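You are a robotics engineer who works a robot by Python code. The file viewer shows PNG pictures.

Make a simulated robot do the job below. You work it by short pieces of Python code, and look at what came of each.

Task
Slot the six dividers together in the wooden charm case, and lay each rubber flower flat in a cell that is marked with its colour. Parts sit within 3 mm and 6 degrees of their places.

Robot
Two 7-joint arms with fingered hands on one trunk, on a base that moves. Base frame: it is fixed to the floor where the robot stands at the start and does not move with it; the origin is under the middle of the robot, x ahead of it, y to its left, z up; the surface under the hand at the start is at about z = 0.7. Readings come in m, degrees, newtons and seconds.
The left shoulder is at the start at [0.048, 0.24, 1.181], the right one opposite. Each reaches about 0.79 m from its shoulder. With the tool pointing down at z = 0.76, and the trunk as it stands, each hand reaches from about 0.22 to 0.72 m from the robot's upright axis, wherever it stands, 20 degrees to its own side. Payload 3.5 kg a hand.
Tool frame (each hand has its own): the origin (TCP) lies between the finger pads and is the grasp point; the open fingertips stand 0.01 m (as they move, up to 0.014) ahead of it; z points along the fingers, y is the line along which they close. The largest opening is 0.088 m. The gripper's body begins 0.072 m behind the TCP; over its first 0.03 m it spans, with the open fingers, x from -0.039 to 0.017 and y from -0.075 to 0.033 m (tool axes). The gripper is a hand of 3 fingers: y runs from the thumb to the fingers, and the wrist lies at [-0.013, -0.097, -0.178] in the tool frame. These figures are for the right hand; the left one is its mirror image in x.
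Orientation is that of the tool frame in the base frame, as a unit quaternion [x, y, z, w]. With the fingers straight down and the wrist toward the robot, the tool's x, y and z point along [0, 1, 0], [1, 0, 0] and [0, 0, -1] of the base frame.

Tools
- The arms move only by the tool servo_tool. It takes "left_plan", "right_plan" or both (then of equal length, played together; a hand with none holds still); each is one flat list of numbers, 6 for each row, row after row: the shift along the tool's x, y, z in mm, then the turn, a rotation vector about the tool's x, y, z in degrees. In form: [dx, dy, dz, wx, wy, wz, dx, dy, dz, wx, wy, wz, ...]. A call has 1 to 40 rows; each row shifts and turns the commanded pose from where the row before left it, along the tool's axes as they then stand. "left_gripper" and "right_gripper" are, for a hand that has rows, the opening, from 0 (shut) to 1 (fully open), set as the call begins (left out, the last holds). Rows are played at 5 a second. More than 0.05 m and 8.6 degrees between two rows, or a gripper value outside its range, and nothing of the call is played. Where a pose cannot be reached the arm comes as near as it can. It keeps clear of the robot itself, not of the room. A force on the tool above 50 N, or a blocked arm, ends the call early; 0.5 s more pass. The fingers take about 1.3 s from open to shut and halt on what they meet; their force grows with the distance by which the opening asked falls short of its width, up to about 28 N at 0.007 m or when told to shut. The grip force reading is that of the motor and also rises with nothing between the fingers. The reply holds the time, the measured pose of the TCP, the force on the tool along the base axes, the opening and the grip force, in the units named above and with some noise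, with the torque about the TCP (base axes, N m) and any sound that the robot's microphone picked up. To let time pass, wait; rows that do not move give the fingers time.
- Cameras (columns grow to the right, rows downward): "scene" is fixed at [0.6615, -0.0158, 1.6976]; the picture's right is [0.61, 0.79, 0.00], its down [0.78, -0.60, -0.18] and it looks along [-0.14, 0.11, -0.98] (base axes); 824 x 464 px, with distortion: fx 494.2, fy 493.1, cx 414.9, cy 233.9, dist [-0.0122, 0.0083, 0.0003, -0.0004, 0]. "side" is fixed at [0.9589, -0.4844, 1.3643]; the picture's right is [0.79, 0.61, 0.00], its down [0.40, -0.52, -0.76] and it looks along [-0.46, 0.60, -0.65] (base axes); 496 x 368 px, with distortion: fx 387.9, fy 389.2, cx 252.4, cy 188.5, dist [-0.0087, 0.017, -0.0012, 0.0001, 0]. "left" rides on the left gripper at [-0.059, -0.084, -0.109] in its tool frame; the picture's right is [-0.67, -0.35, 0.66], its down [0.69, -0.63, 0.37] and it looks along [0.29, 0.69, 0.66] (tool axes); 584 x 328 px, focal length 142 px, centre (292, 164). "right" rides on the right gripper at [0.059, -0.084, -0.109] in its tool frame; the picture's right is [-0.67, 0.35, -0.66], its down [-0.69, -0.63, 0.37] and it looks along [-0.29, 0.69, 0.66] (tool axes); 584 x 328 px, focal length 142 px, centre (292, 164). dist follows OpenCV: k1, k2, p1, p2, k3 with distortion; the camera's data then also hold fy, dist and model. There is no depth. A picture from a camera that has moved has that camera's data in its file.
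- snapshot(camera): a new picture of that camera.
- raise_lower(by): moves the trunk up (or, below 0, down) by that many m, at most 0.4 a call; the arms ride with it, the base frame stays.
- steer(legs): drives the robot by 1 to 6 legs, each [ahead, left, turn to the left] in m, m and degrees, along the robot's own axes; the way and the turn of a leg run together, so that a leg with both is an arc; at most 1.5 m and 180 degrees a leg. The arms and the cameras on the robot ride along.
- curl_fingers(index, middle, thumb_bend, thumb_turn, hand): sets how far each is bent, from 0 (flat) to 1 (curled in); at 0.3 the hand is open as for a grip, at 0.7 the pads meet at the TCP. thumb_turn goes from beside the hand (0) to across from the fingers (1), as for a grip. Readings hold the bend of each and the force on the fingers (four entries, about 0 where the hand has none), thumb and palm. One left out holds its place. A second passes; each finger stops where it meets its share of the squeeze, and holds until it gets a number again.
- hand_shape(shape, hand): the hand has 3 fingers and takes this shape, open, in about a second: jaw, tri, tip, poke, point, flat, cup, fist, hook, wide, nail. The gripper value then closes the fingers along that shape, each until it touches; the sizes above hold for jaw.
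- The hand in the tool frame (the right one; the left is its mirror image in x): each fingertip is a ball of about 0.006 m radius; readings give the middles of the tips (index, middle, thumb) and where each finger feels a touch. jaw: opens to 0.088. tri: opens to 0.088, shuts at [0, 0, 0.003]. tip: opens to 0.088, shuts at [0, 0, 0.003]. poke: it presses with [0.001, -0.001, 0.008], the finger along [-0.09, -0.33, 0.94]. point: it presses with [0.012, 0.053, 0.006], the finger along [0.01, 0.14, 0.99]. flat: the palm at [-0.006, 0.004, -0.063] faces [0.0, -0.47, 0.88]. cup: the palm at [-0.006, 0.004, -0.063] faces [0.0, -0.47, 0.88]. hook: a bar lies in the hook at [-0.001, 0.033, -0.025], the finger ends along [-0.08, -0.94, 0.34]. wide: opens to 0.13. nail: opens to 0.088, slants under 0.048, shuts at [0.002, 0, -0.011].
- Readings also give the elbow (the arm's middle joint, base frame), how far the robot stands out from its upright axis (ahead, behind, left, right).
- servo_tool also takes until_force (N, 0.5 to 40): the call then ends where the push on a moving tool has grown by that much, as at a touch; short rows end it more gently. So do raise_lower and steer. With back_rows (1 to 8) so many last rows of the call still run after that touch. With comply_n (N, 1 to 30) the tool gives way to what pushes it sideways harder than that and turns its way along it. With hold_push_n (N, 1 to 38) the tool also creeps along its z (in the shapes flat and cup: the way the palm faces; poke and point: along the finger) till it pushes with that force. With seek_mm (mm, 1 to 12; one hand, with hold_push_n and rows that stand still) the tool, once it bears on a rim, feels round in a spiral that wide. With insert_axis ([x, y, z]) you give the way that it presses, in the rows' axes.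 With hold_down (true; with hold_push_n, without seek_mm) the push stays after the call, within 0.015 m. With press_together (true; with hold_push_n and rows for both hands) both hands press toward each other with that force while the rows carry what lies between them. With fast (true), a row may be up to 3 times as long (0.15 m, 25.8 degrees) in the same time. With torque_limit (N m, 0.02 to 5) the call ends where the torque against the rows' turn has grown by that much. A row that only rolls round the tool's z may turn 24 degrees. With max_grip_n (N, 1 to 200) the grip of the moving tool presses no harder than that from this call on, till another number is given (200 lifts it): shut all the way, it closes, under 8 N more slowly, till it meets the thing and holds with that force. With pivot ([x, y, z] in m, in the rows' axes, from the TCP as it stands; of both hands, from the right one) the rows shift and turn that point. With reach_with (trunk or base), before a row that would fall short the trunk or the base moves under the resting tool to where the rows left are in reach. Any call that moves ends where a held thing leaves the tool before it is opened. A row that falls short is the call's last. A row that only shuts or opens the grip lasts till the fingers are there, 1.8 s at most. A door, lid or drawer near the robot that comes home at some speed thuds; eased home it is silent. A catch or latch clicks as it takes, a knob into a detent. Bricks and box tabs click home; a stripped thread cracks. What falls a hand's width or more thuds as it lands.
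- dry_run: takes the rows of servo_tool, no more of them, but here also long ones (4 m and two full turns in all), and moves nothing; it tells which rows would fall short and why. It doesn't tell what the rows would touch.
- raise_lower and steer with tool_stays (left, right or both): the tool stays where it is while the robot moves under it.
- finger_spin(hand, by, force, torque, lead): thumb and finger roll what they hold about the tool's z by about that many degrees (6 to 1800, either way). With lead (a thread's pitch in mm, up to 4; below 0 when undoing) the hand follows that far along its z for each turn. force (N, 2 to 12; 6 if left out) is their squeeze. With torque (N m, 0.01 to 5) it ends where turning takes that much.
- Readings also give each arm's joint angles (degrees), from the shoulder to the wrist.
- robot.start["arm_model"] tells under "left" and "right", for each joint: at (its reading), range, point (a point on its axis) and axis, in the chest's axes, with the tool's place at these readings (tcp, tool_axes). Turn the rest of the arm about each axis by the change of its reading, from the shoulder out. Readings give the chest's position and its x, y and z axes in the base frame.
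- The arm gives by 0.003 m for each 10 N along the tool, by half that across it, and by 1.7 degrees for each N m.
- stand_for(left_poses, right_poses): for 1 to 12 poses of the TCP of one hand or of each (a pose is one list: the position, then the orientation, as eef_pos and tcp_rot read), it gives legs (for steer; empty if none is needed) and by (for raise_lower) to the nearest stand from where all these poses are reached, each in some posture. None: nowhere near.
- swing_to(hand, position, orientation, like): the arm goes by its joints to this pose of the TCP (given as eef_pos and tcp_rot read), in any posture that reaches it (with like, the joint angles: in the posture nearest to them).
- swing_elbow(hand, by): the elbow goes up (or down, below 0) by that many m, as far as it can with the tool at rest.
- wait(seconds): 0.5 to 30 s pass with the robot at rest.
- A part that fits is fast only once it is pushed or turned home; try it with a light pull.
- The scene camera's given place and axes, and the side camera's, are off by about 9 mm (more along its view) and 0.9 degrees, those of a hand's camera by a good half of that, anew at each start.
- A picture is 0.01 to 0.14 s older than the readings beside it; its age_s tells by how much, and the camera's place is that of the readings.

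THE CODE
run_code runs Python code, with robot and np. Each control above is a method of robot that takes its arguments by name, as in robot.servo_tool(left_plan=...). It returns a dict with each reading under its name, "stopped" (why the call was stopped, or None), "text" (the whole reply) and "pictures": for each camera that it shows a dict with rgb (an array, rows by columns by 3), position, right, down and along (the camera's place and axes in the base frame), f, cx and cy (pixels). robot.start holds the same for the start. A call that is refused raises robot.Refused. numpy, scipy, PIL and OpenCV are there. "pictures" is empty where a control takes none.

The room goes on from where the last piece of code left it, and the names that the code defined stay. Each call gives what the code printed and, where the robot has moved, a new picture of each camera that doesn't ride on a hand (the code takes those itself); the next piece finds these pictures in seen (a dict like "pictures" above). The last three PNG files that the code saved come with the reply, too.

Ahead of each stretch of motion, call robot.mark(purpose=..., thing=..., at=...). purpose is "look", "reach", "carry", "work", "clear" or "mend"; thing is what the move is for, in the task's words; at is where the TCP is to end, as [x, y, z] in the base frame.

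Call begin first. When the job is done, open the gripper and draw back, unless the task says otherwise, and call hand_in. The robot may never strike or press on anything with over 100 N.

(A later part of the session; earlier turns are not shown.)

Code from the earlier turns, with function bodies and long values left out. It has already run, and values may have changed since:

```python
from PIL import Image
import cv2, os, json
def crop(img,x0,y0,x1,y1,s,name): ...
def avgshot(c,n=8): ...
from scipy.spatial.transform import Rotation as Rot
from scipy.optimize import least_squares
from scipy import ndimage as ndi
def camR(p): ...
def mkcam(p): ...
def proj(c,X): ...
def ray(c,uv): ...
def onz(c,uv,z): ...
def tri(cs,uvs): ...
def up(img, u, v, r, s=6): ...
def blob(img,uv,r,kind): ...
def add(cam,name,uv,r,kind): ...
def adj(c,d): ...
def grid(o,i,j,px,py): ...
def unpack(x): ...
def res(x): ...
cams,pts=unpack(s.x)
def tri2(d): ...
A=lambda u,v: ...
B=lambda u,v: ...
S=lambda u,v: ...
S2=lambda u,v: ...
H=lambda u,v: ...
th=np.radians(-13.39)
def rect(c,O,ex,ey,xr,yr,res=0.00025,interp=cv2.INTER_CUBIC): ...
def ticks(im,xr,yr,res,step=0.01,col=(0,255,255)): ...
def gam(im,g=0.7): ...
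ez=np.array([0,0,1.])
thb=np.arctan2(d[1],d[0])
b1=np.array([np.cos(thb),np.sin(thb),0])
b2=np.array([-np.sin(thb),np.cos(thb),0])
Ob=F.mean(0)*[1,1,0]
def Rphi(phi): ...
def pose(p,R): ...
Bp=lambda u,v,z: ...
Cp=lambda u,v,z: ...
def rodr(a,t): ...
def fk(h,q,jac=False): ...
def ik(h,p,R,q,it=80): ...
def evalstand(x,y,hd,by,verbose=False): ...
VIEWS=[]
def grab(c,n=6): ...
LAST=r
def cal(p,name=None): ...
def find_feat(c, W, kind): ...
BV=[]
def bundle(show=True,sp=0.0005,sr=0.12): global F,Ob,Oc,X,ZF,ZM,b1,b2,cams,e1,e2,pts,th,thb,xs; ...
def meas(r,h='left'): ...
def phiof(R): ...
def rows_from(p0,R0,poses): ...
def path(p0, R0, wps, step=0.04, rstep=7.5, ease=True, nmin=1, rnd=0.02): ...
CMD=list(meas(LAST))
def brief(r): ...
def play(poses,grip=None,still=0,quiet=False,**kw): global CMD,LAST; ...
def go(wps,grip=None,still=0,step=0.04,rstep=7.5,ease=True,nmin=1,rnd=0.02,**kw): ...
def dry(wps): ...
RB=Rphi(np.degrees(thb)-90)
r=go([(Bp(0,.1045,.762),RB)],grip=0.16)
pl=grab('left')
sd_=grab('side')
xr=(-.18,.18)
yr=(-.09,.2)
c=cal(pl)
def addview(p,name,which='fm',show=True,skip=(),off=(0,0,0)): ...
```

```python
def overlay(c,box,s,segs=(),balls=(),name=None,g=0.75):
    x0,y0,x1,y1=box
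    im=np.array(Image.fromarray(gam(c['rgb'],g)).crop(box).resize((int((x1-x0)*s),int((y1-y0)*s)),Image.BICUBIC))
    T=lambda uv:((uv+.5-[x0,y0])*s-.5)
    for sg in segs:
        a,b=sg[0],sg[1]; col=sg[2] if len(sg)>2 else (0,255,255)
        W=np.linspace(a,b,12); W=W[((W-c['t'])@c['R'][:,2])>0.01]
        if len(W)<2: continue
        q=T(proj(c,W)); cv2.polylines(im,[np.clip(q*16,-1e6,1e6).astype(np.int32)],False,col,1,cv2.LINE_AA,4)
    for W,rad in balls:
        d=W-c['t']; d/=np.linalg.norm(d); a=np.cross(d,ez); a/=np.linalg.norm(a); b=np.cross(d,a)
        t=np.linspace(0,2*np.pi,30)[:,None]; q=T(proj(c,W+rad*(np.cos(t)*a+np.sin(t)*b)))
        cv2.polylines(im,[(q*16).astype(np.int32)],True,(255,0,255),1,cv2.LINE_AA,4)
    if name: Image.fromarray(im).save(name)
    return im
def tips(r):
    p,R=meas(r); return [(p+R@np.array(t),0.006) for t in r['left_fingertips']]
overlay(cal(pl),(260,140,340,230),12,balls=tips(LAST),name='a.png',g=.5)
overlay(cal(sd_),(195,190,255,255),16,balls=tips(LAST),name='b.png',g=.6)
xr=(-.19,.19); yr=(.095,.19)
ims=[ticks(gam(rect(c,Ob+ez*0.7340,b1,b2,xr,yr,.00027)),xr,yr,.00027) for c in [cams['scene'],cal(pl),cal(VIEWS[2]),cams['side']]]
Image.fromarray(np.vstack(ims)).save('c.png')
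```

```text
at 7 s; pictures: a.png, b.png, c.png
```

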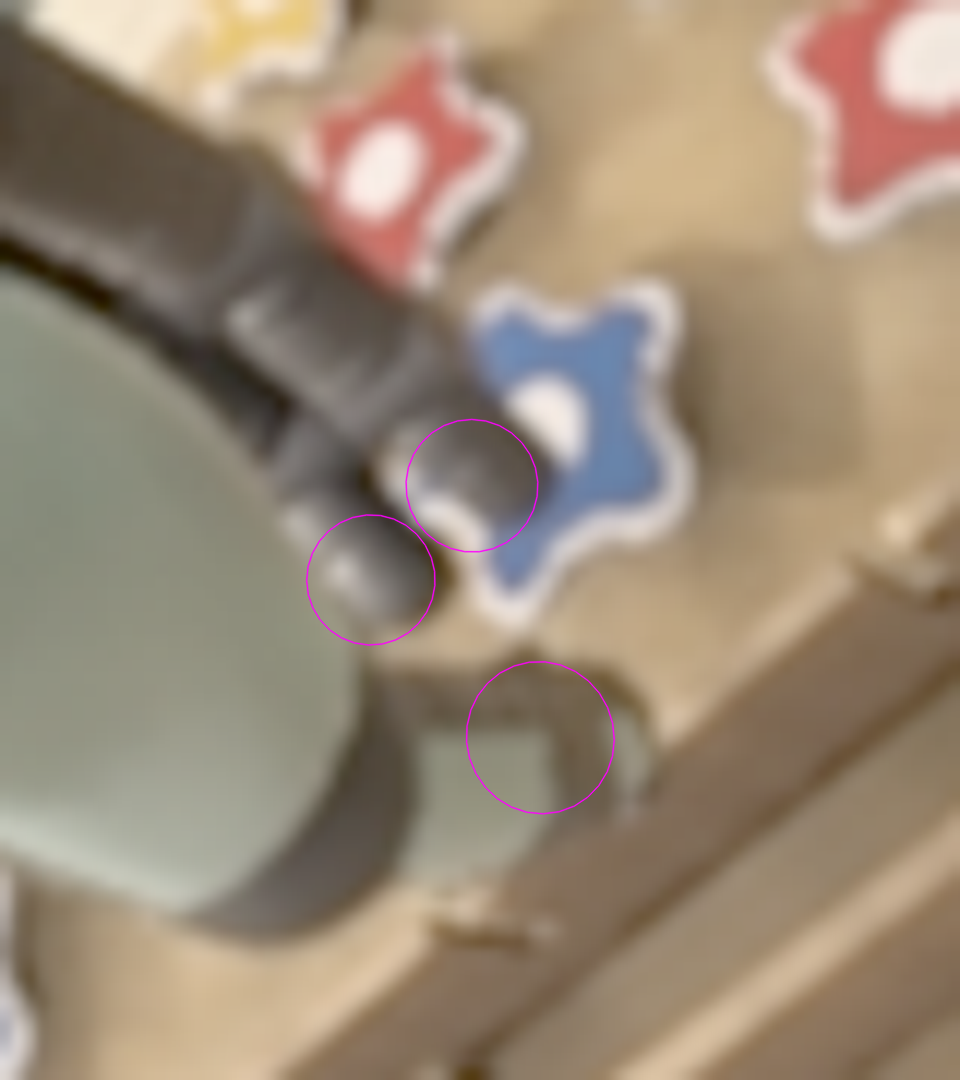

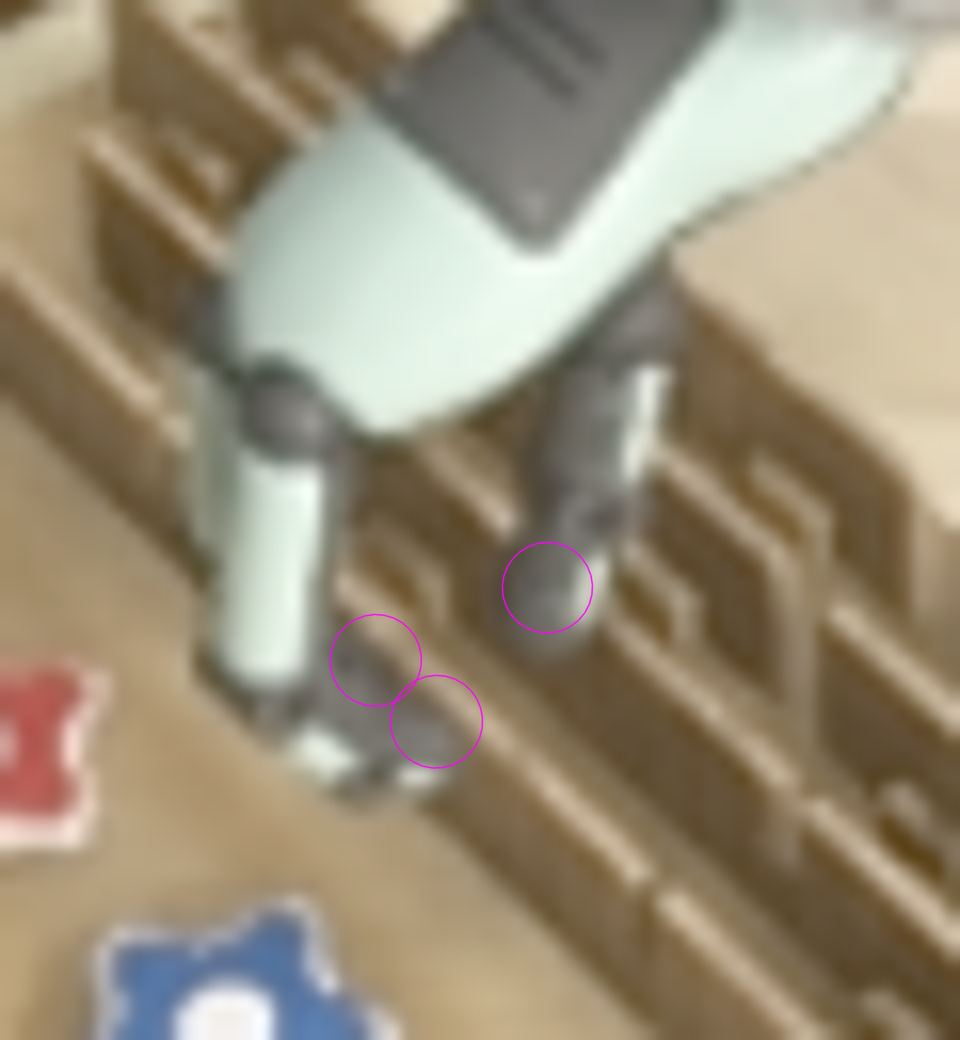

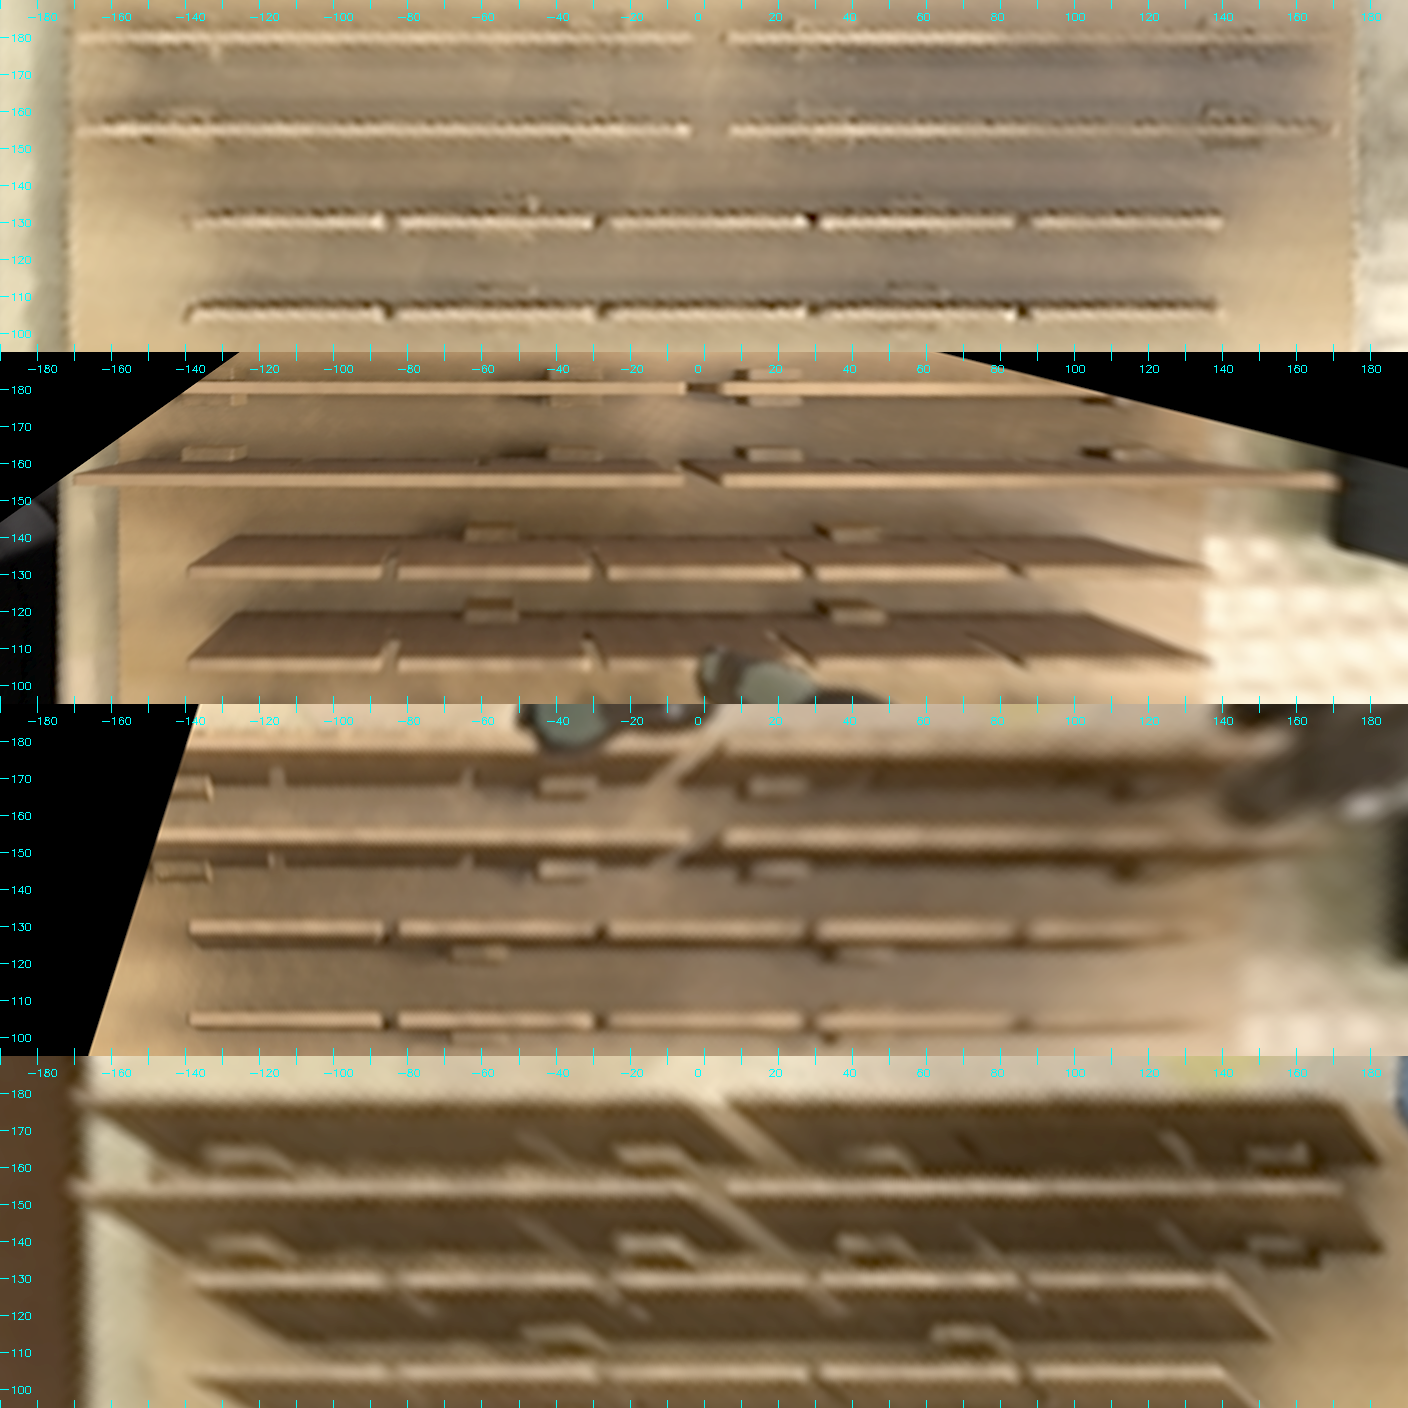

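```python
def edge_meas(c,a,b,win=2.0,chunk=0.014,minG=6,mask=None,sig=None,pol=0):
    # returns list of (t, pixel, normal, strength) along segment a-b
    L=np.linalg.norm(b-a); n=max(1,int(round(L/chunk))); out=[]; img=c['rgb'].astype(np.float32); h,w=img.shape[:2]
    offs=np.arange(-win-1,win+1.001,0.125)
    for k in range(n):
        ts=(k+np.linspace(0.05,0.95,15))/n; W=a+(b-a)*ts[:,None]
        if (((W-c['t'])@c['R'][:,2])<0.02).any(): continue
        uv=proj(c,W)
        if uv.min()<4 or uv[:,0].max()>w-5 or uv[:,1].max()>h-5: continue
        d=uv[-1]-uv[0]; ln=np.linalg.norm(d)
        if ln<1.0: continue
        d/=ln; nn=np.array([-d[1],d[0]])
        if mask is not None and mask[np.round(uv[:,1]).astype(int),np.round(uv[:,0]).astype(int)].any(): continue
        G=(uv[:,None,:]+offs[None,:,None]*nn).astype(np.float32)
        pr=cv2.remap(img,G[...,0],G[...,1],cv2.INTER_CUBIC).mean(0)
        g=ndi.gaussian_filter1d(pr,2.5,axis=0,order=1)*8; gm=np.linalg.norm(g,axis=1)/1.73
        pk=[i for i in range(8,len(offs)-8) if gm[i]>=gm[i-1] and gm[i]>gm[i+1] and gm[i]>minG]
        if not pk: continue
        sg=sig or win*0.6
        i=max(pk,key=lambda i:gm[i]**.5*np.exp(-offs[i]**2/2/sg**2))
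        o=offs[i]+0.125*0.5*(gm[i-1]-gm[i+1])/(gm[i-1]-2*gm[i]+gm[i+1]-1e-9)
        out.append((ts[7],uv[7]+o*nn,nn,gm[i]))
    return out
DIM=dict(t=0.003,h=0.030,LL=0.280,LS=0.166,sw=0.0045)
def div_segs(kind,camloc,D,top=True,bottom=True,slots=True):
    L=D['LL'] if kind=='L' else D['LS']; t=D['t']; h=D['h']; s=np.sign(camloc[1]); v=lambda *a:np.array(a,float)
    sl=[-.0855,-.0285,.0285,.0855] if kind=='L' else [-.0285,.0285]
    cuts=[-L/2]+sl+[L/2]; sg=[]
    for x0,x1 in zip(cuts[:-1],cuts[1:]):
        x0+=.004;x1-=.004
        sg.append(('tf',v(x0,-s*t/2,0),v(x1,-s*t/2,0))); sg.append(('tn',v(x0,s*t/2,0),v(x1,s*t/2,0)))
        if bottom: sg.append(('b',v(x0,s*t/2,-h),v(x1,s*t/2,-h)))
    for e in(-1,1):
        y=-s*t/2 if camloc[0]*e>L/2 else s*t/2
        sg.append(('e',v(e*L/2,y,-.003),v(e*L/2,y,-h+.003)))
    return sg
def fit_div(kind,p,R,views,free=(),iters=(2.5,1.5,1.0),prior=(0.005,3),use=('tf','tn','b','e'),show=True,D=None):
    # views: list of (cam, mask, weight[,use])
    D=dict(D or DIM); x=np.zeros(6+len(free))
    def unp(x):
        DD=dict(D)
        for k,f in enumerate(free): DD[f]=D[f]+x[6+k]
        return p+R@x[:3],R@Rot.from_rotvec(x[3:6]).as_matrix(),DD
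    for win in iters:
        pp,RR,DD=unp(x); ms=[]
        for vi,v in enumerate(views):
            c,mask,wt=v[:3]; us=v[3] if len(v)>3 else use; cl=RR.T@(c['t']-pp)
            for si,(nm,a,b) in enumerate(div_segs(kind,cl,DD)):
                if nm not in us: continue
                for t,q,nn,g in edge_meas(c,pp+RR@a,pp+RR@b,win,mask=mask): ms.append((vi,si,t,q,nn,wt*min(1,g/20),nm))
        cls=[RR.T@(v[0]['t']-pp) for v in views]
        def rs(x,raw=False):
            pp,RR,DD=unp(x); r=np.zeros(len(ms))
            for vi,v in enumerate(views):
                idx=[i for i,m in enumerate(ms) if m[0]==vi]
                if not idx: continue
                sg=div_segs(kind,cls[vi],DD)
                W=np.array([sg[ms[i][1]][1]*(1-ms[i][2])+sg[ms[i][1]][2]*ms[i][2] for i in idx])@RR.T+pp
                r[idx]=((proj(v[0],W)-np.array([ms[i][3] for i in idx]))*np.array([ms[i][4] for i in idx])).sum(1)
            if raw: return r
            return np.r_[r*np.array([m[5] for m in ms])/0.2,x[:3]/prior[0],x[3:6]/np.radians(prior[1]),x[6:]/0.004]
        so=least_squares(rs,x,loss='cauchy',x_scale=0.001); x=so.x
    pp,RR,DD=unp(x); sd=np.sqrt(np.diag(np.linalg.inv(so.jac.T@so.jac)))
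    if show:
        r=rs(x,True); txt=''
        for vi in range(len(views)):
            txt+=' |v%d '%vi
            for nm in('tf','tn','b','e'):
                e=[r[i] for i,m in enumerate(ms) if m[0]==vi and m[6]==nm]
                if e: txt+='%s:%d %.2f~%.2f '%(nm,len(e),np.median(e),1.48*np.median(np.abs(e-np.median(e))))
        print(txt); print('   sd',np.round(sd[:3]*1e3,2),np.round(np.degrees(sd[3:6]),2),{f:round(DD[f]*1e3,2) for f in free})
    return pp,RR,DD
def div_wire(kind,p,R,D=None):
    D=D or DIM; L=D['LL'] if kind=='L' else D['LS']; t=D['t']/2;h=D['h']; o=[]
    for y in(-t,t):
        q=[p+R@np.array(a) for a in[(-L/2,y,0),(L/2,y,0),(L/2,y,-h),(-L/2,y,-h)]]
        o+=[(q[i],q[(i+1)%4]) for i in range(4)]
    return o
def frame_rep(p,R,O,a1,a2):
    Fm=np.array([a1,a2,ez]).T; return np.round(Fm.T@(p-O)*1e3,2),np.round(Rot.from_matrix(Fm.T@R).as_euler('xyz',degrees=True),2)
RBd=np.array([b1,b2,ez]).T
vw=[(cal(pl),None,1),(cal(VIEWS[2]),None,.7,('tf','tn')),(cal(VIEWS[3]),None,1),(cams['side'],None,.7,('tn','e','b'))]
pL1,RL1,DD=fit_div('L',Bp(0,.105,.7335),RBd,vw,free=('t','h','LL')); print(frame_rep(pL1,RL1,Ob,b1,b2))
vw2=[(cal(pl),None,1),(cal(VIEWS[2]),None,.7,('tf','tn')),(cal(VIEWS[3]),None,1,('tf','tn','e')),(cams['side'],None,.7,('tn','e'))]
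pL2,RL2,DD2=fit_div('L',Bp(0,.13,.7335),RBd,vw2,free=('t','h','LL')); print(frame_rep(pL2,RL2,Ob,b1,b2))
overlay(cal(pl),(230,90,460,300),6,div_wire('L',pL1,RL1,DD),name='a.png')
overlay(cal(VIEWS[3]),(0,0,150,110),9,div_wire('L',pL1,RL1,DD),name='b.png')
crop(gam(VIEWS[3]['rgb']),0,0,150,110,9,'c.png')
```

```text
|v0 tf:11 -0.02~0.12 tn:14 0.03~0.06 b:15 0.00~0.12 e:4 0.17~0.20  |v1 tf:13 -0.02~0.04 tn:15 -0.04~0.10  |v2 tf:7 -0.02~0.02 tn:7 0.05~0.04 b:8 -0.02~0.04 e:2 0.05~0.02  |v3 tn:15 -0.01~0.07 b:15 0.11~0.12 e:4 0.05~0.08 
   sd [0.16 0.05 0.08] [0.17 0.05 0.03] {'t': np.float64(3.24), 'h': np.float64(29.39), 'LL': np.float64(280.56)}
(array([ -0.38, 105.04, 732.84]), array([-0.45,  0.03, -0.04]))
 |v0 tf:16 0.02~0.06 tn:17 0.01~0.06 b:13 0.02~0.07 e:4 0.10~0.12  |v1 tf:17 0.04~0.07 tn:17 -0.44~0.11  |v2 tf:6 -0.07~0.06 tn:7 0.08~0.01 e:2 -0.04~0.09  |v3 tn:17 -0.00~0.06 e:4 0.24~0.22 
   sd [0.23 0.04 0.09] [0.63 0.07 0.03] {'t': np.float64(3.37), 'h': np.float64(30.53), 'LL': np.float64(280.54)}
(array([ -0.64, 129.99, 732.85]), array([-0.77, -0.06, -0.03]))
at 7 s; pictures: a.png, b.png, c.png
```

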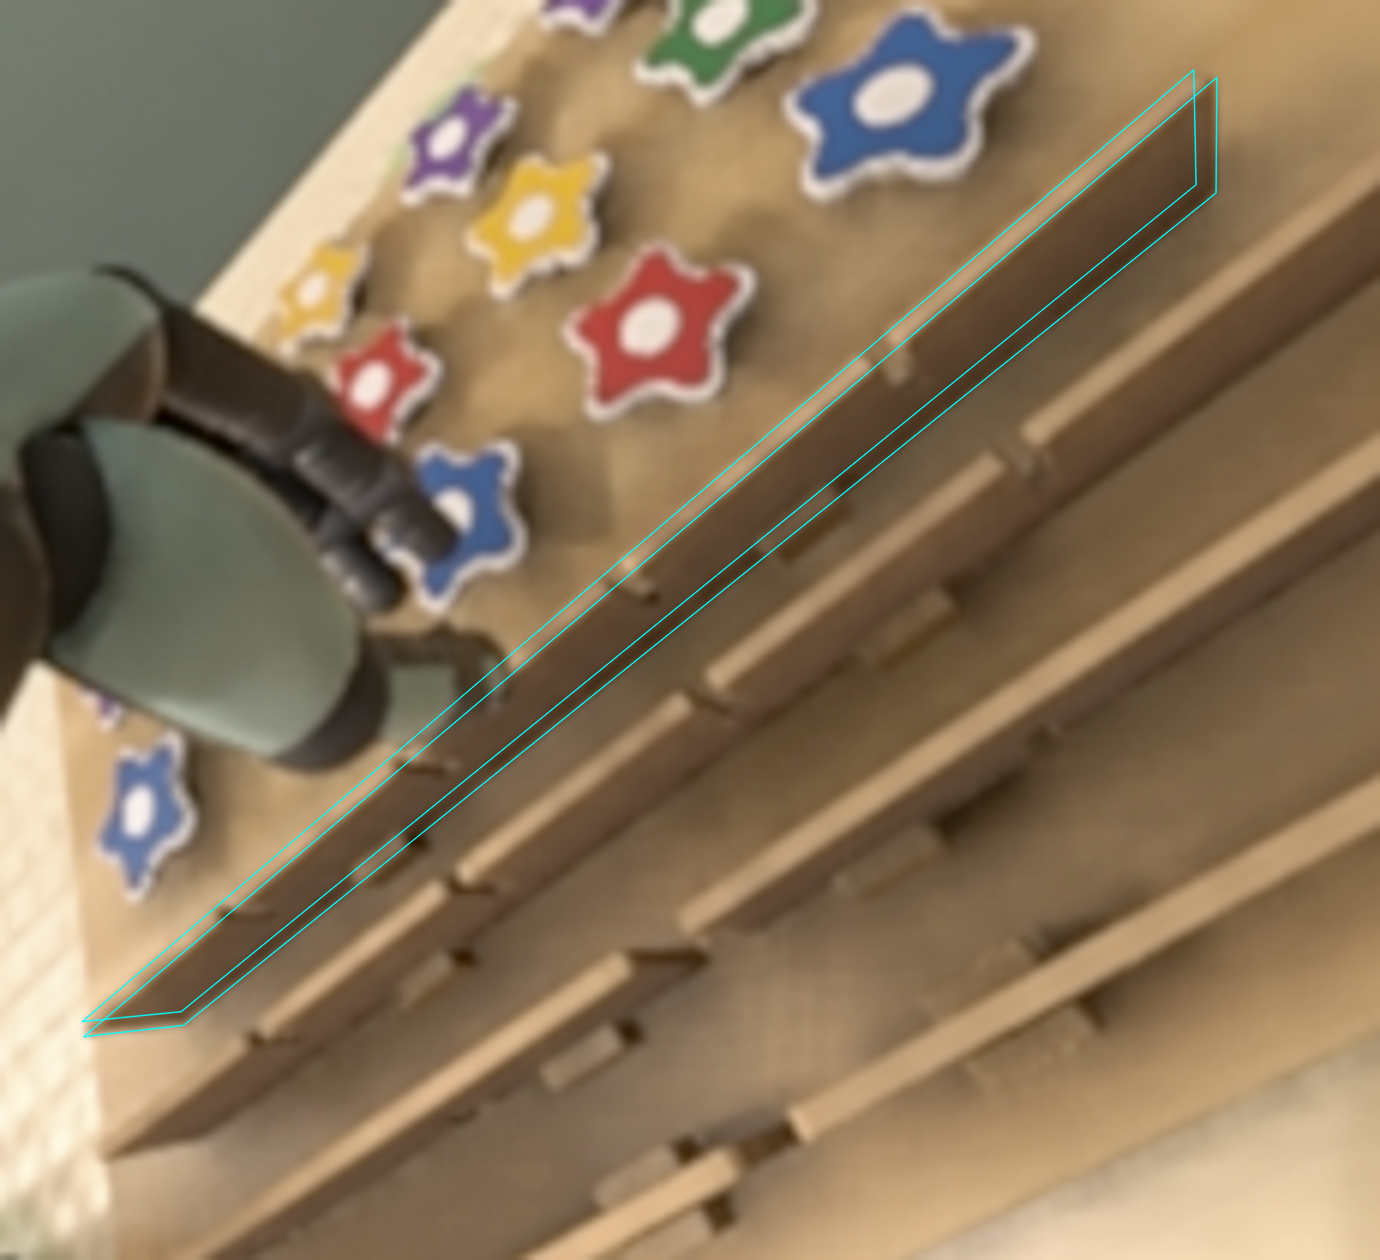

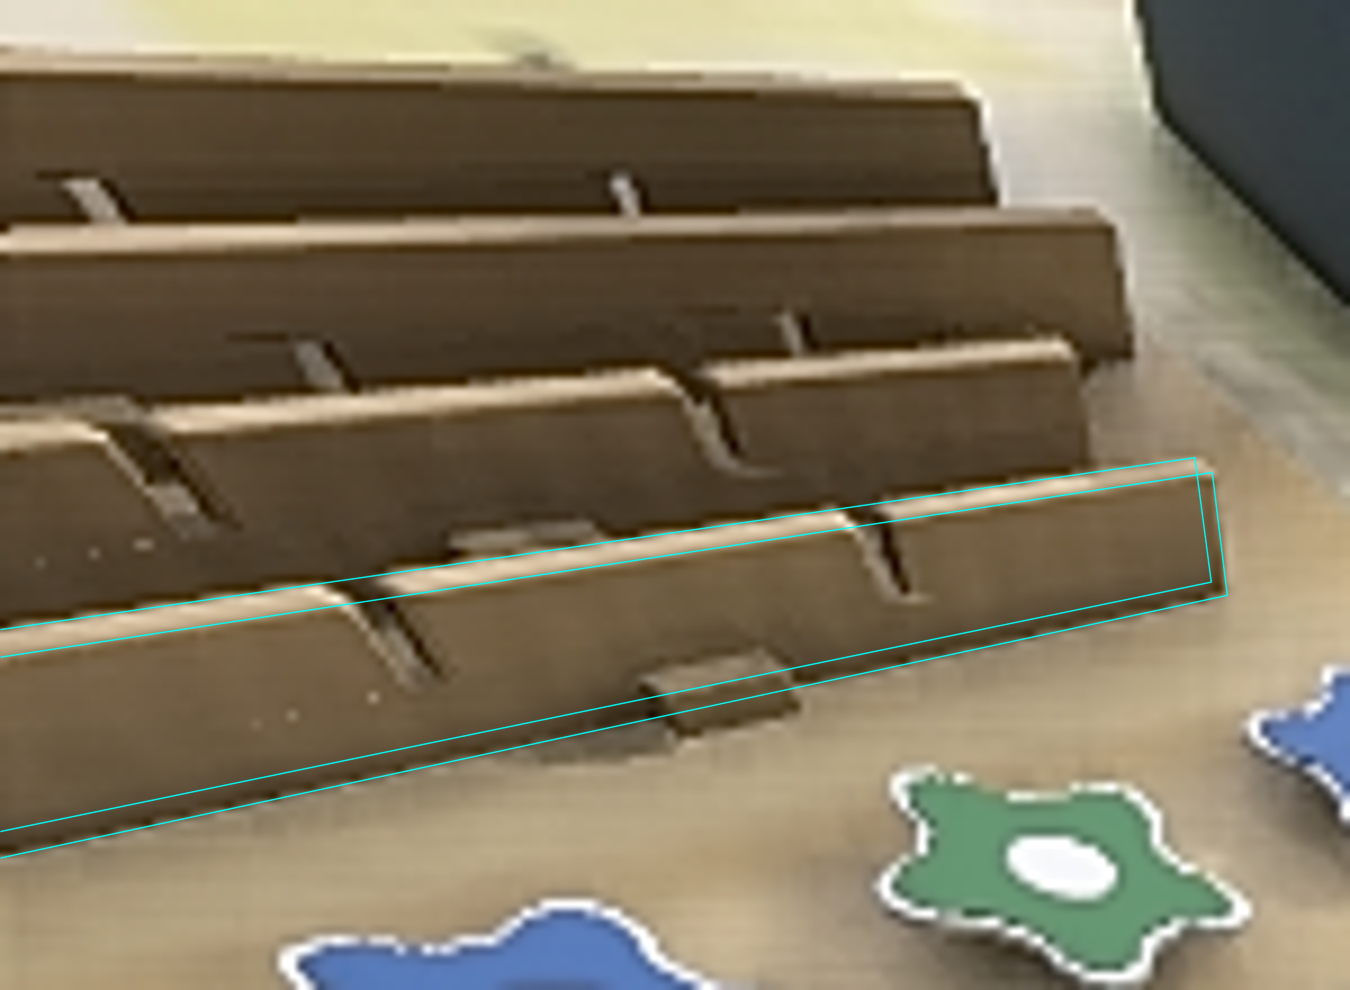

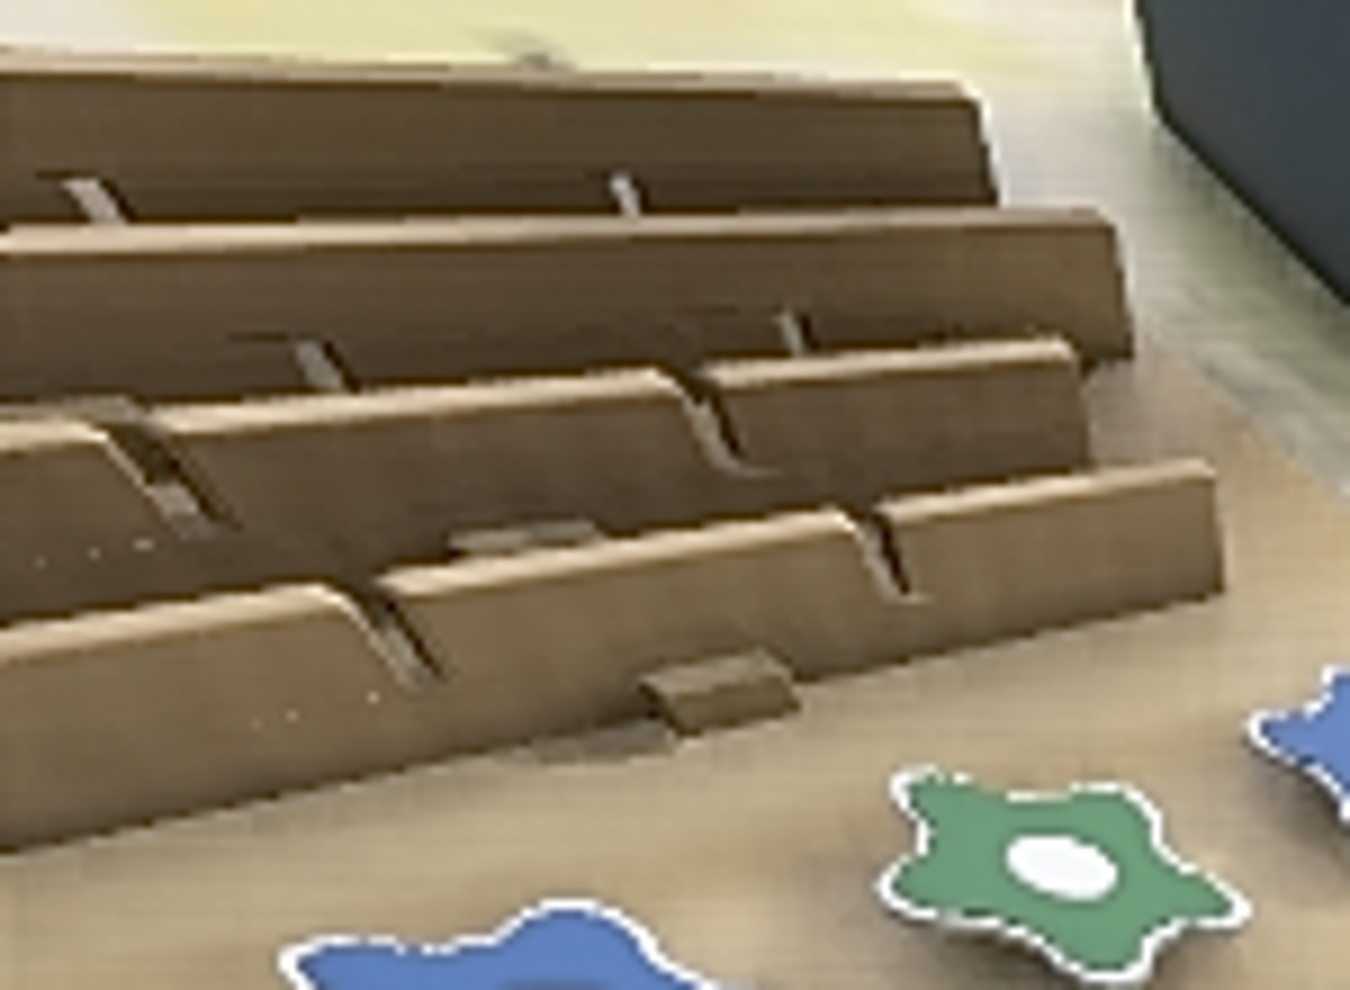

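```python
DIM.update(t=0.0031,h=0.0297,LL=0.2805,LS=0.1665)
def sync(g=0.6):
    global CMD
    p,R=meas(LAST); CMD=[CMD[0]+g*(p-CMD[0]),Rot.from_rotvec(g*Rot.from_matrix(R@CMD[1].T).as_rotvec()).as_matrix()@CMD[1]]
sync(0.8)
RB=Rphi(np.degrees(thb)-90)
tgt=Bp(-.0005,.105,.7285)
robot.mark(purpose='reach',thing='first long divider',at=list(tgt))
r=go([(tgt+[0,0,.018],RB),(tgt,RB)],grip=0.12,step=0.012,rnd=0.005,until_force=6)
pl2=grab('left'); sd2=grab('side')
overlay(cal(pl2),(230,90,460,300),5,div_wire('L',pL1,RL1),balls=tips(LAST),name='a.png')
overlay(cal(sd2),(195,200,265,270),14,balls=tips(LAST),name='b.png',g=.6)
print(frame_rep(*meas(r),Ob,b1,b2))
```

```text
t 9.0 stop None | p [ 0.578  -0.0785  0.7279] phi -102.40 meas-cmd [ 1.4 -0.5 -0.6] [ 0.33 -0.15 -0.1 ] | F [-0.6, 1.1, -0.2] T [-0.03, 0.01, 0.04] w 0.0102 g 0.0 ff [0.0, 0.0, 0.0, 0.0, 0.1, 0.0] elb [0.3947, 0.1834, 0.8311]
   >> left joints allow a turn about the tool's z of: [220.0, -100.0]
(array([  0.99, 104.84, 727.9 ]), array([-179.65,   -0.08,   -0.1 ]))
at 9 s; pictures: scene, side, a.png, b.png
```

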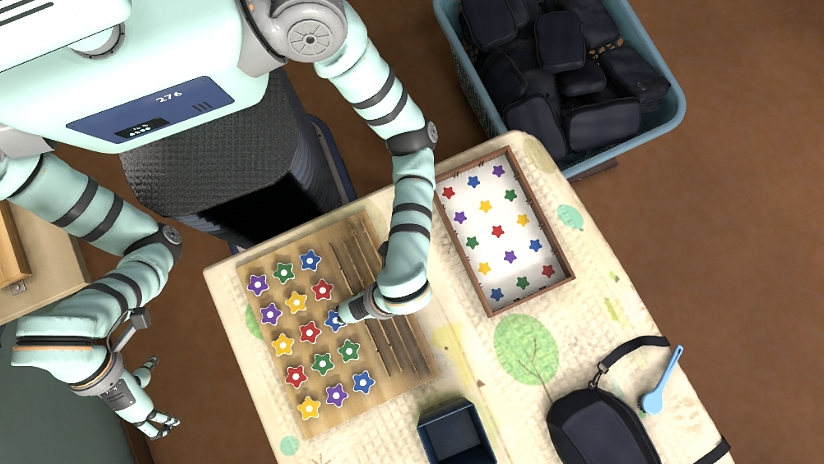

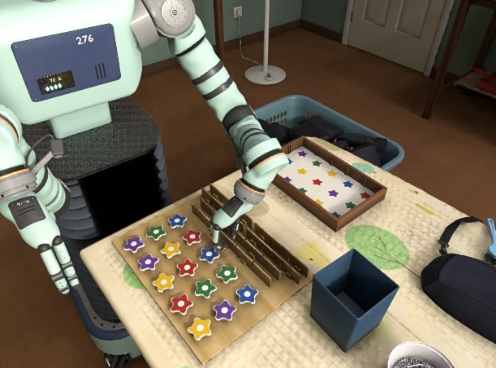

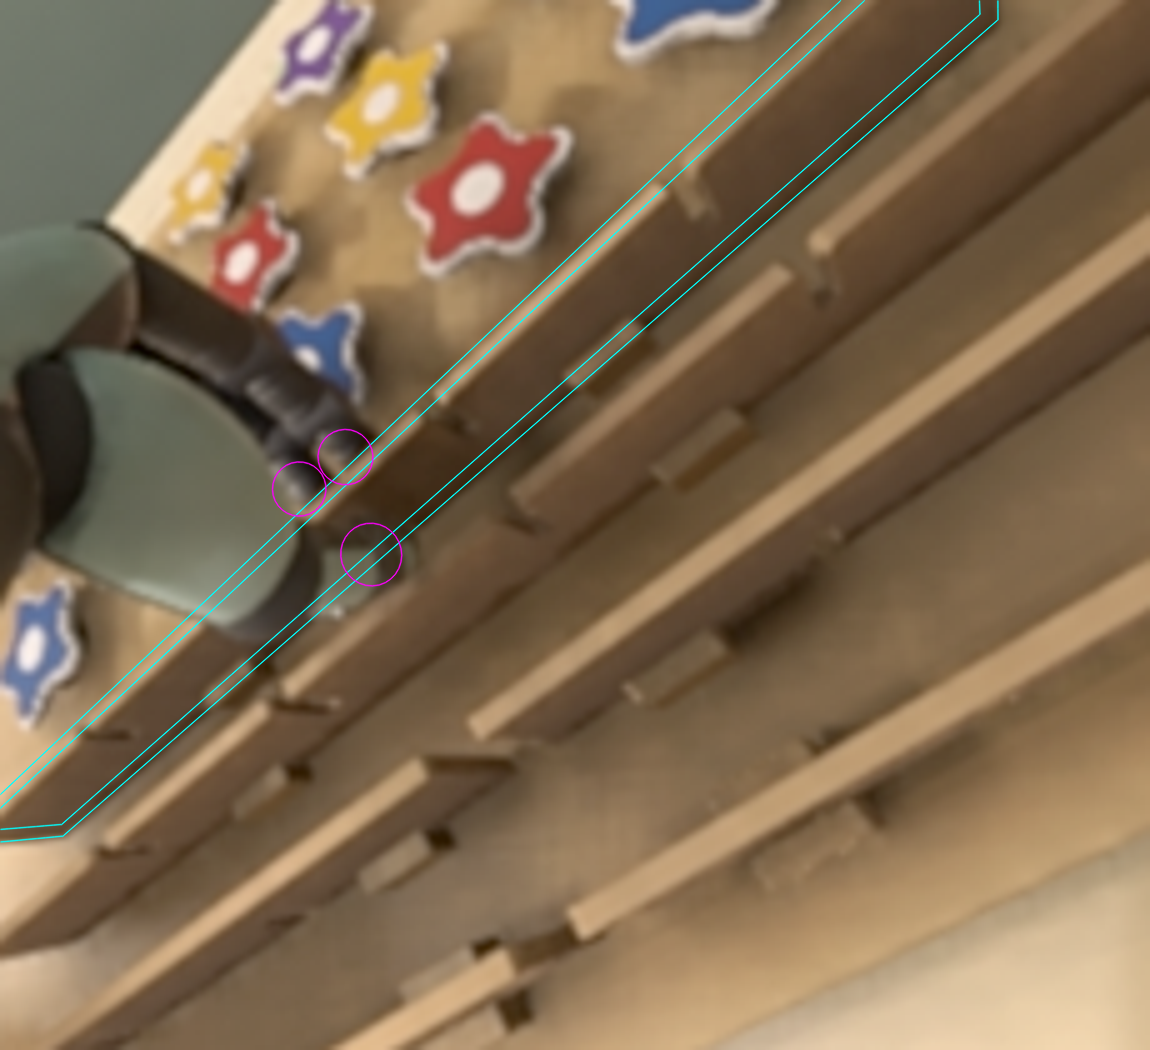

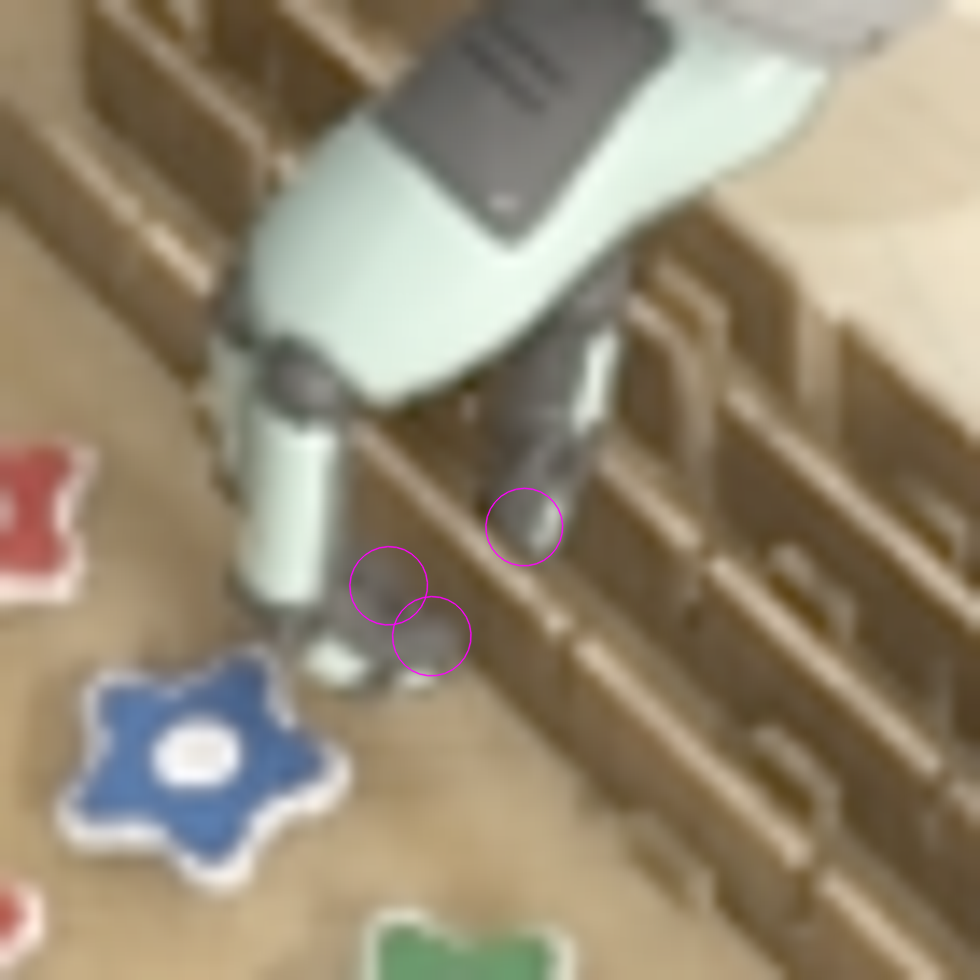

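```python
addview(pl2,'left')
r=play([],grip=0,still=1)
print(r['left_fingertips'],r['left_bend'])
def tool_cam(p):
    return cal(p)
pl3=grab('left'); 
pp,RR,_=fit_div('L',pL1,RL1,[(cal(pl3),None,1)],prior=(0.002,2)); print(frame_rep(pp,RR,Ob,b1,b2))
addview(pl3,'left')
overlay(cal(pl3),(220,50,460,280),5,div_wire('L',pp,RR),balls=tips(LAST),name='a.png')
```

```text
left ['f1', 'f2', 'f5', 'f7'] [  1.2614   2.4331 146.28  ] [0.6156 0.4408 4.2699]
t 9.9 stop None | p [ 0.5782 -0.078   0.7277] phi -102.40 meas-cmd [ 1.6  0.  -0.8] [ 0.32 -0.26 -0.1 ] | F [0.9, -1.1, 0.0] T [-0.03, -0.04, 0.09] w 0.0001 g 28.5 ff [13.4, 4.0, 0.1, 0.1, 16.1, 0.0] elb [0.3947, 0.1834, 0.8311]
   >> left joints allow a turn about the tool's z of: [220.0, -100.0]
[[-0.0091, 0.0034, 0.0023], [0.0092, 0.004, 0.0033], [-0.0015, -0.0056, 0.002]] [0.7, 0.71, 0.71, 1.0]
 |v0 tf:9 -0.17~0.07 tn:14 0.06~0.06 b:14 -0.00~0.09 e:2 -0.02~0.21 
   sd [1.77 0.95 1.28] [0.48 0.39 0.26] {}
(array([ -0.24, 106.7 , 733.3 ]), array([-0.96,  0.53, -0.7 ]))
left ['f1', 'f2', 'f5', 'f7', 'f14'] [  0.8632   2.5146 148.672 ] [1.1086 0.3969 4.544 ]
at 10 s; pictures: scene, side, a.png
```

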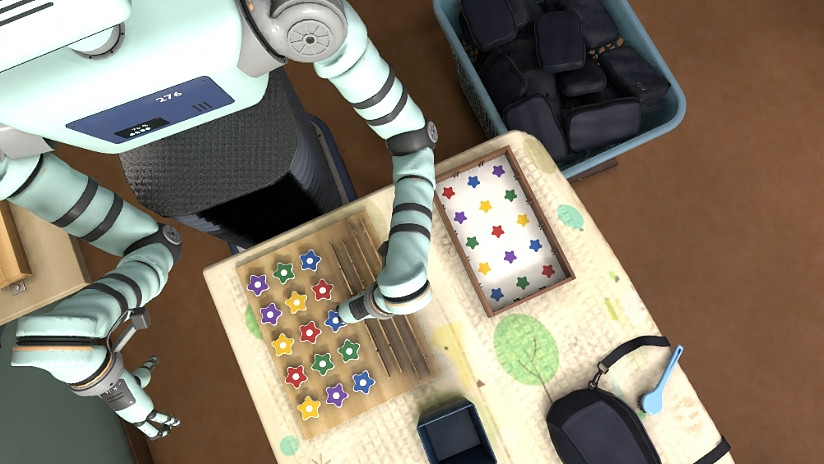

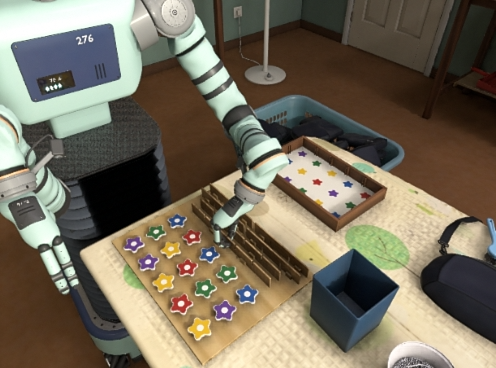

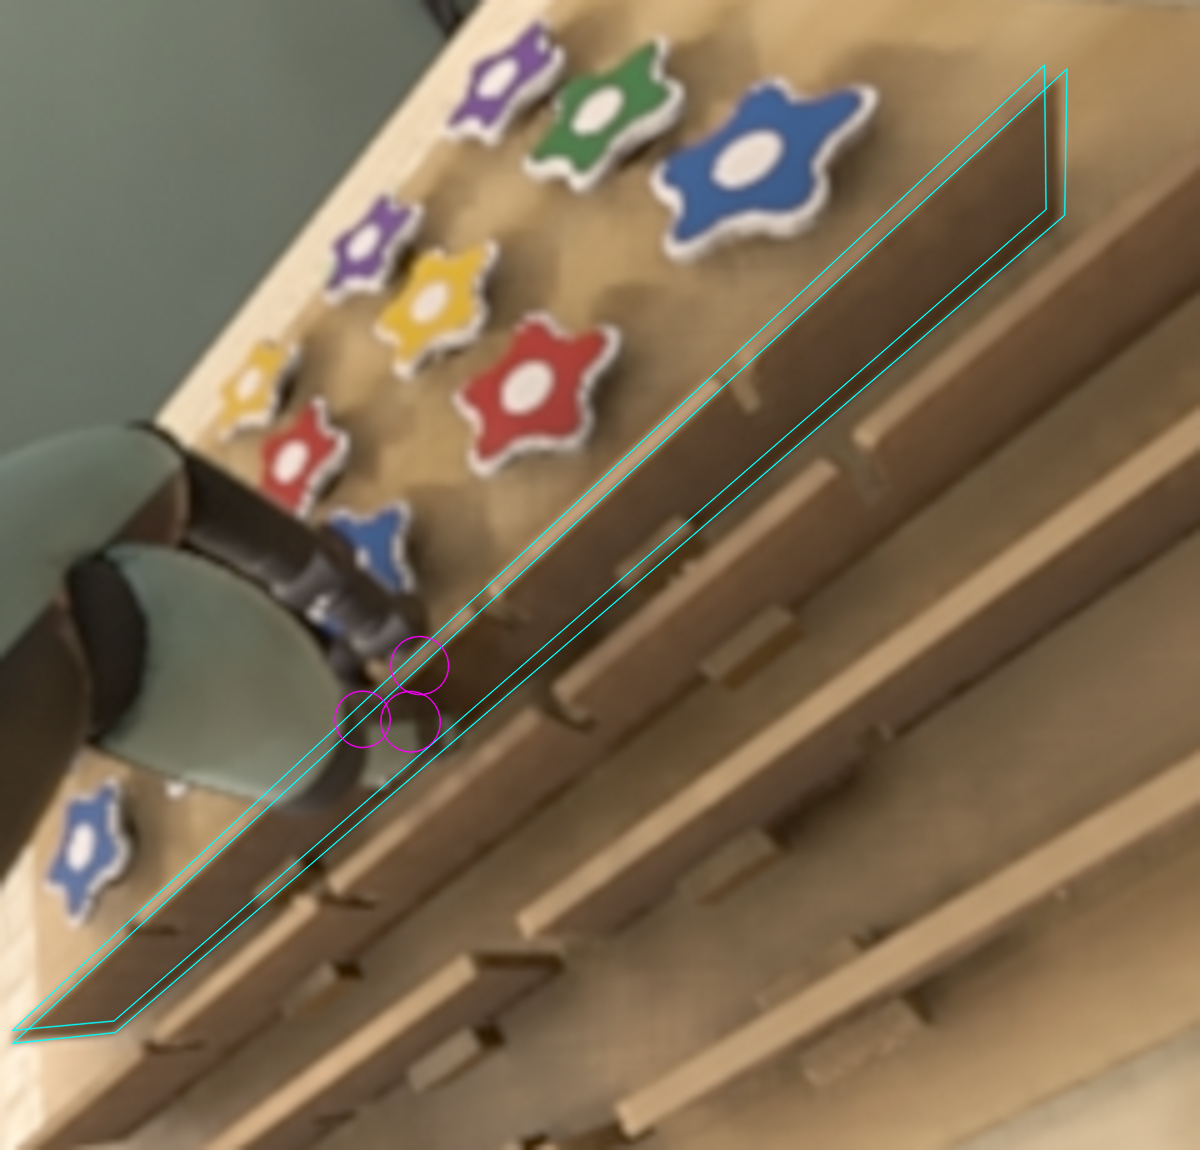

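```python
def check(name,which='fm',n=3):
    p=grab(name,n); c=cal(p); d={}
    for k,W in pts.items():
        if k[0] not in which: continue
        f=find_feat(c,W,k[0])
        if f is not None: d[k]=(f[1]-W)[:2]*1e3
    for w in which:
        e=[v for k,v in d.items() if k[0]==w]
        if e: print(name,w,len(e),np.round(np.median(e,0),2),np.round(np.std(e,0),2))
    return p
check('scene'); check('side')
bundle(sp=0.0007,sr=0.2)
```

```text
scene f 15 [-0.03 -0.02] [0.11 0.12]
scene m 15 [0.03 0.01] [0.1  0.14]
side f 15 [ 0.01 -0.  ] [0.12 0.11]
side m 5 [-0.12 -0.08] [0.21 0.18]
scene [ 0.1209 -0.1888 -0.0263] [10.5     6.5446 14.9106] sd [0.1695 0.1562 0.1412] [2.8143 3.0506 3.0357]
side [-0.8238  0.0371 -0.2328] [-0.7608  0.477  -6.017 ] sd [0.0932 0.1183 0.1117] [1.8767 2.1917 2.5629]
left [-0.1116  0.0071 -0.0731] [-3.0826  0.6786  1.2199] sd [0.1272 0.1153 0.1221] [1.6616 1.0257 1.686 ]
right [-0.2993  0.0584 -0.1281] [-0.8479 -4.3014  2.7807] sd [0.1602 0.1385 0.1494] [1.6642 1.3393 1.8337]
case [0.6206 0.2347 0.701 ] -13.499724568872027 pitch 0.05711397376235725 sd [0.9617 1.0068 2.6777 2.5934 0.1665 2.5545]
board [ 0.5552 -0.181   0.    ] -12.327360204474761 0.715971323056036 0.06415697789412657
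2 left [ 0.0392 -0.0165  0.0177] [-0.0807  0.3785  0.0676]
3 right [-0.0593  0.0605 -0.0539] [-0.2902  0.5116 -0.0861]
4 left [-0.0211  0.0769 -0.036 ] [ 0.1457 -0.2133 -1.1631]
5 right [-0.0363  0.023  -0.0604] [-0.1484 -0.9258  0.3136]
6 left [-0.0132  0.0383  0.1573] [-0.3033  0.006  -0.2912]
7 right [-0.0118  0.0122  0.0443] [ 0.614   0.2353 -0.2323]
8 left [ 0.0468 -0.0052 -0.0141] [ 0.4319  0.2951 -0.1193]
9 left [-0.0599  0.018  -0.011 ] [-0.1607 -0.212   0.6875]
10 left [-0.0235  0.0121 -0.0505] [-0.1967 -0.2994  0.7274]
rms 0.46479952269433333
at 10 s; pictures: none, as the robot has not moved
```

```python
RC=Rphi(np.degrees(th)-90)
sync(0.5)
p0=CMD[0].copy(); hov=Cp(0,.0285,.768)
robot.mark(purpose='carry',thing='first long divider',at=list(Cp(0,.0285,.728)))
poses=path(CMD[0],CMD[1],[(p0+[0,0,.012],CMD[1])],step=0.006,ease=False)
poses+=path(poses[-1][0],poses[-1][1],[(p0+[0,0,.06],CMD[1]),(hov+[0,0,.02],RC),(hov,RC)],step=0.035,rnd=0.025)
r=play(poses)
print(r['left_fingertips'])
pl=grab('left'); sc=grab('scene'); sd_=grab('side')
crop(pl['rgb'],200,30,480,310,4.5,'a.png')
crop(sd_['rgb'],240,80,400,240,8,'b.png')
crop(sc['rgb'],410,130,590,330,6,'c.png')
```

```text
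t 13.6 stop None | p [0.6271 0.2624 0.7686] phi -103.33 meas-cmd [-0.2  0.   0.6] [-0.09  0.24  0.17] | F [-0.4, -0.4, 0.7] T [0.01, 0.0, 0.01] w 0.0001 g 28.0 ff [17.9, 8.7, 0.1, 0.0, 26.6, 0.0] elb [0.3732, 0.3378, 0.9224]
   >> left joints allow a turn about the tool's z of: [170.0, -280.0]
[[-0.0058, 0.0043, 0.0032], [0.0113, 0.0041, 0.0027], [0.0, -0.0043, 0.0023]]
at 14 s; pictures: scene, side, a.png, b.png, c.png
```

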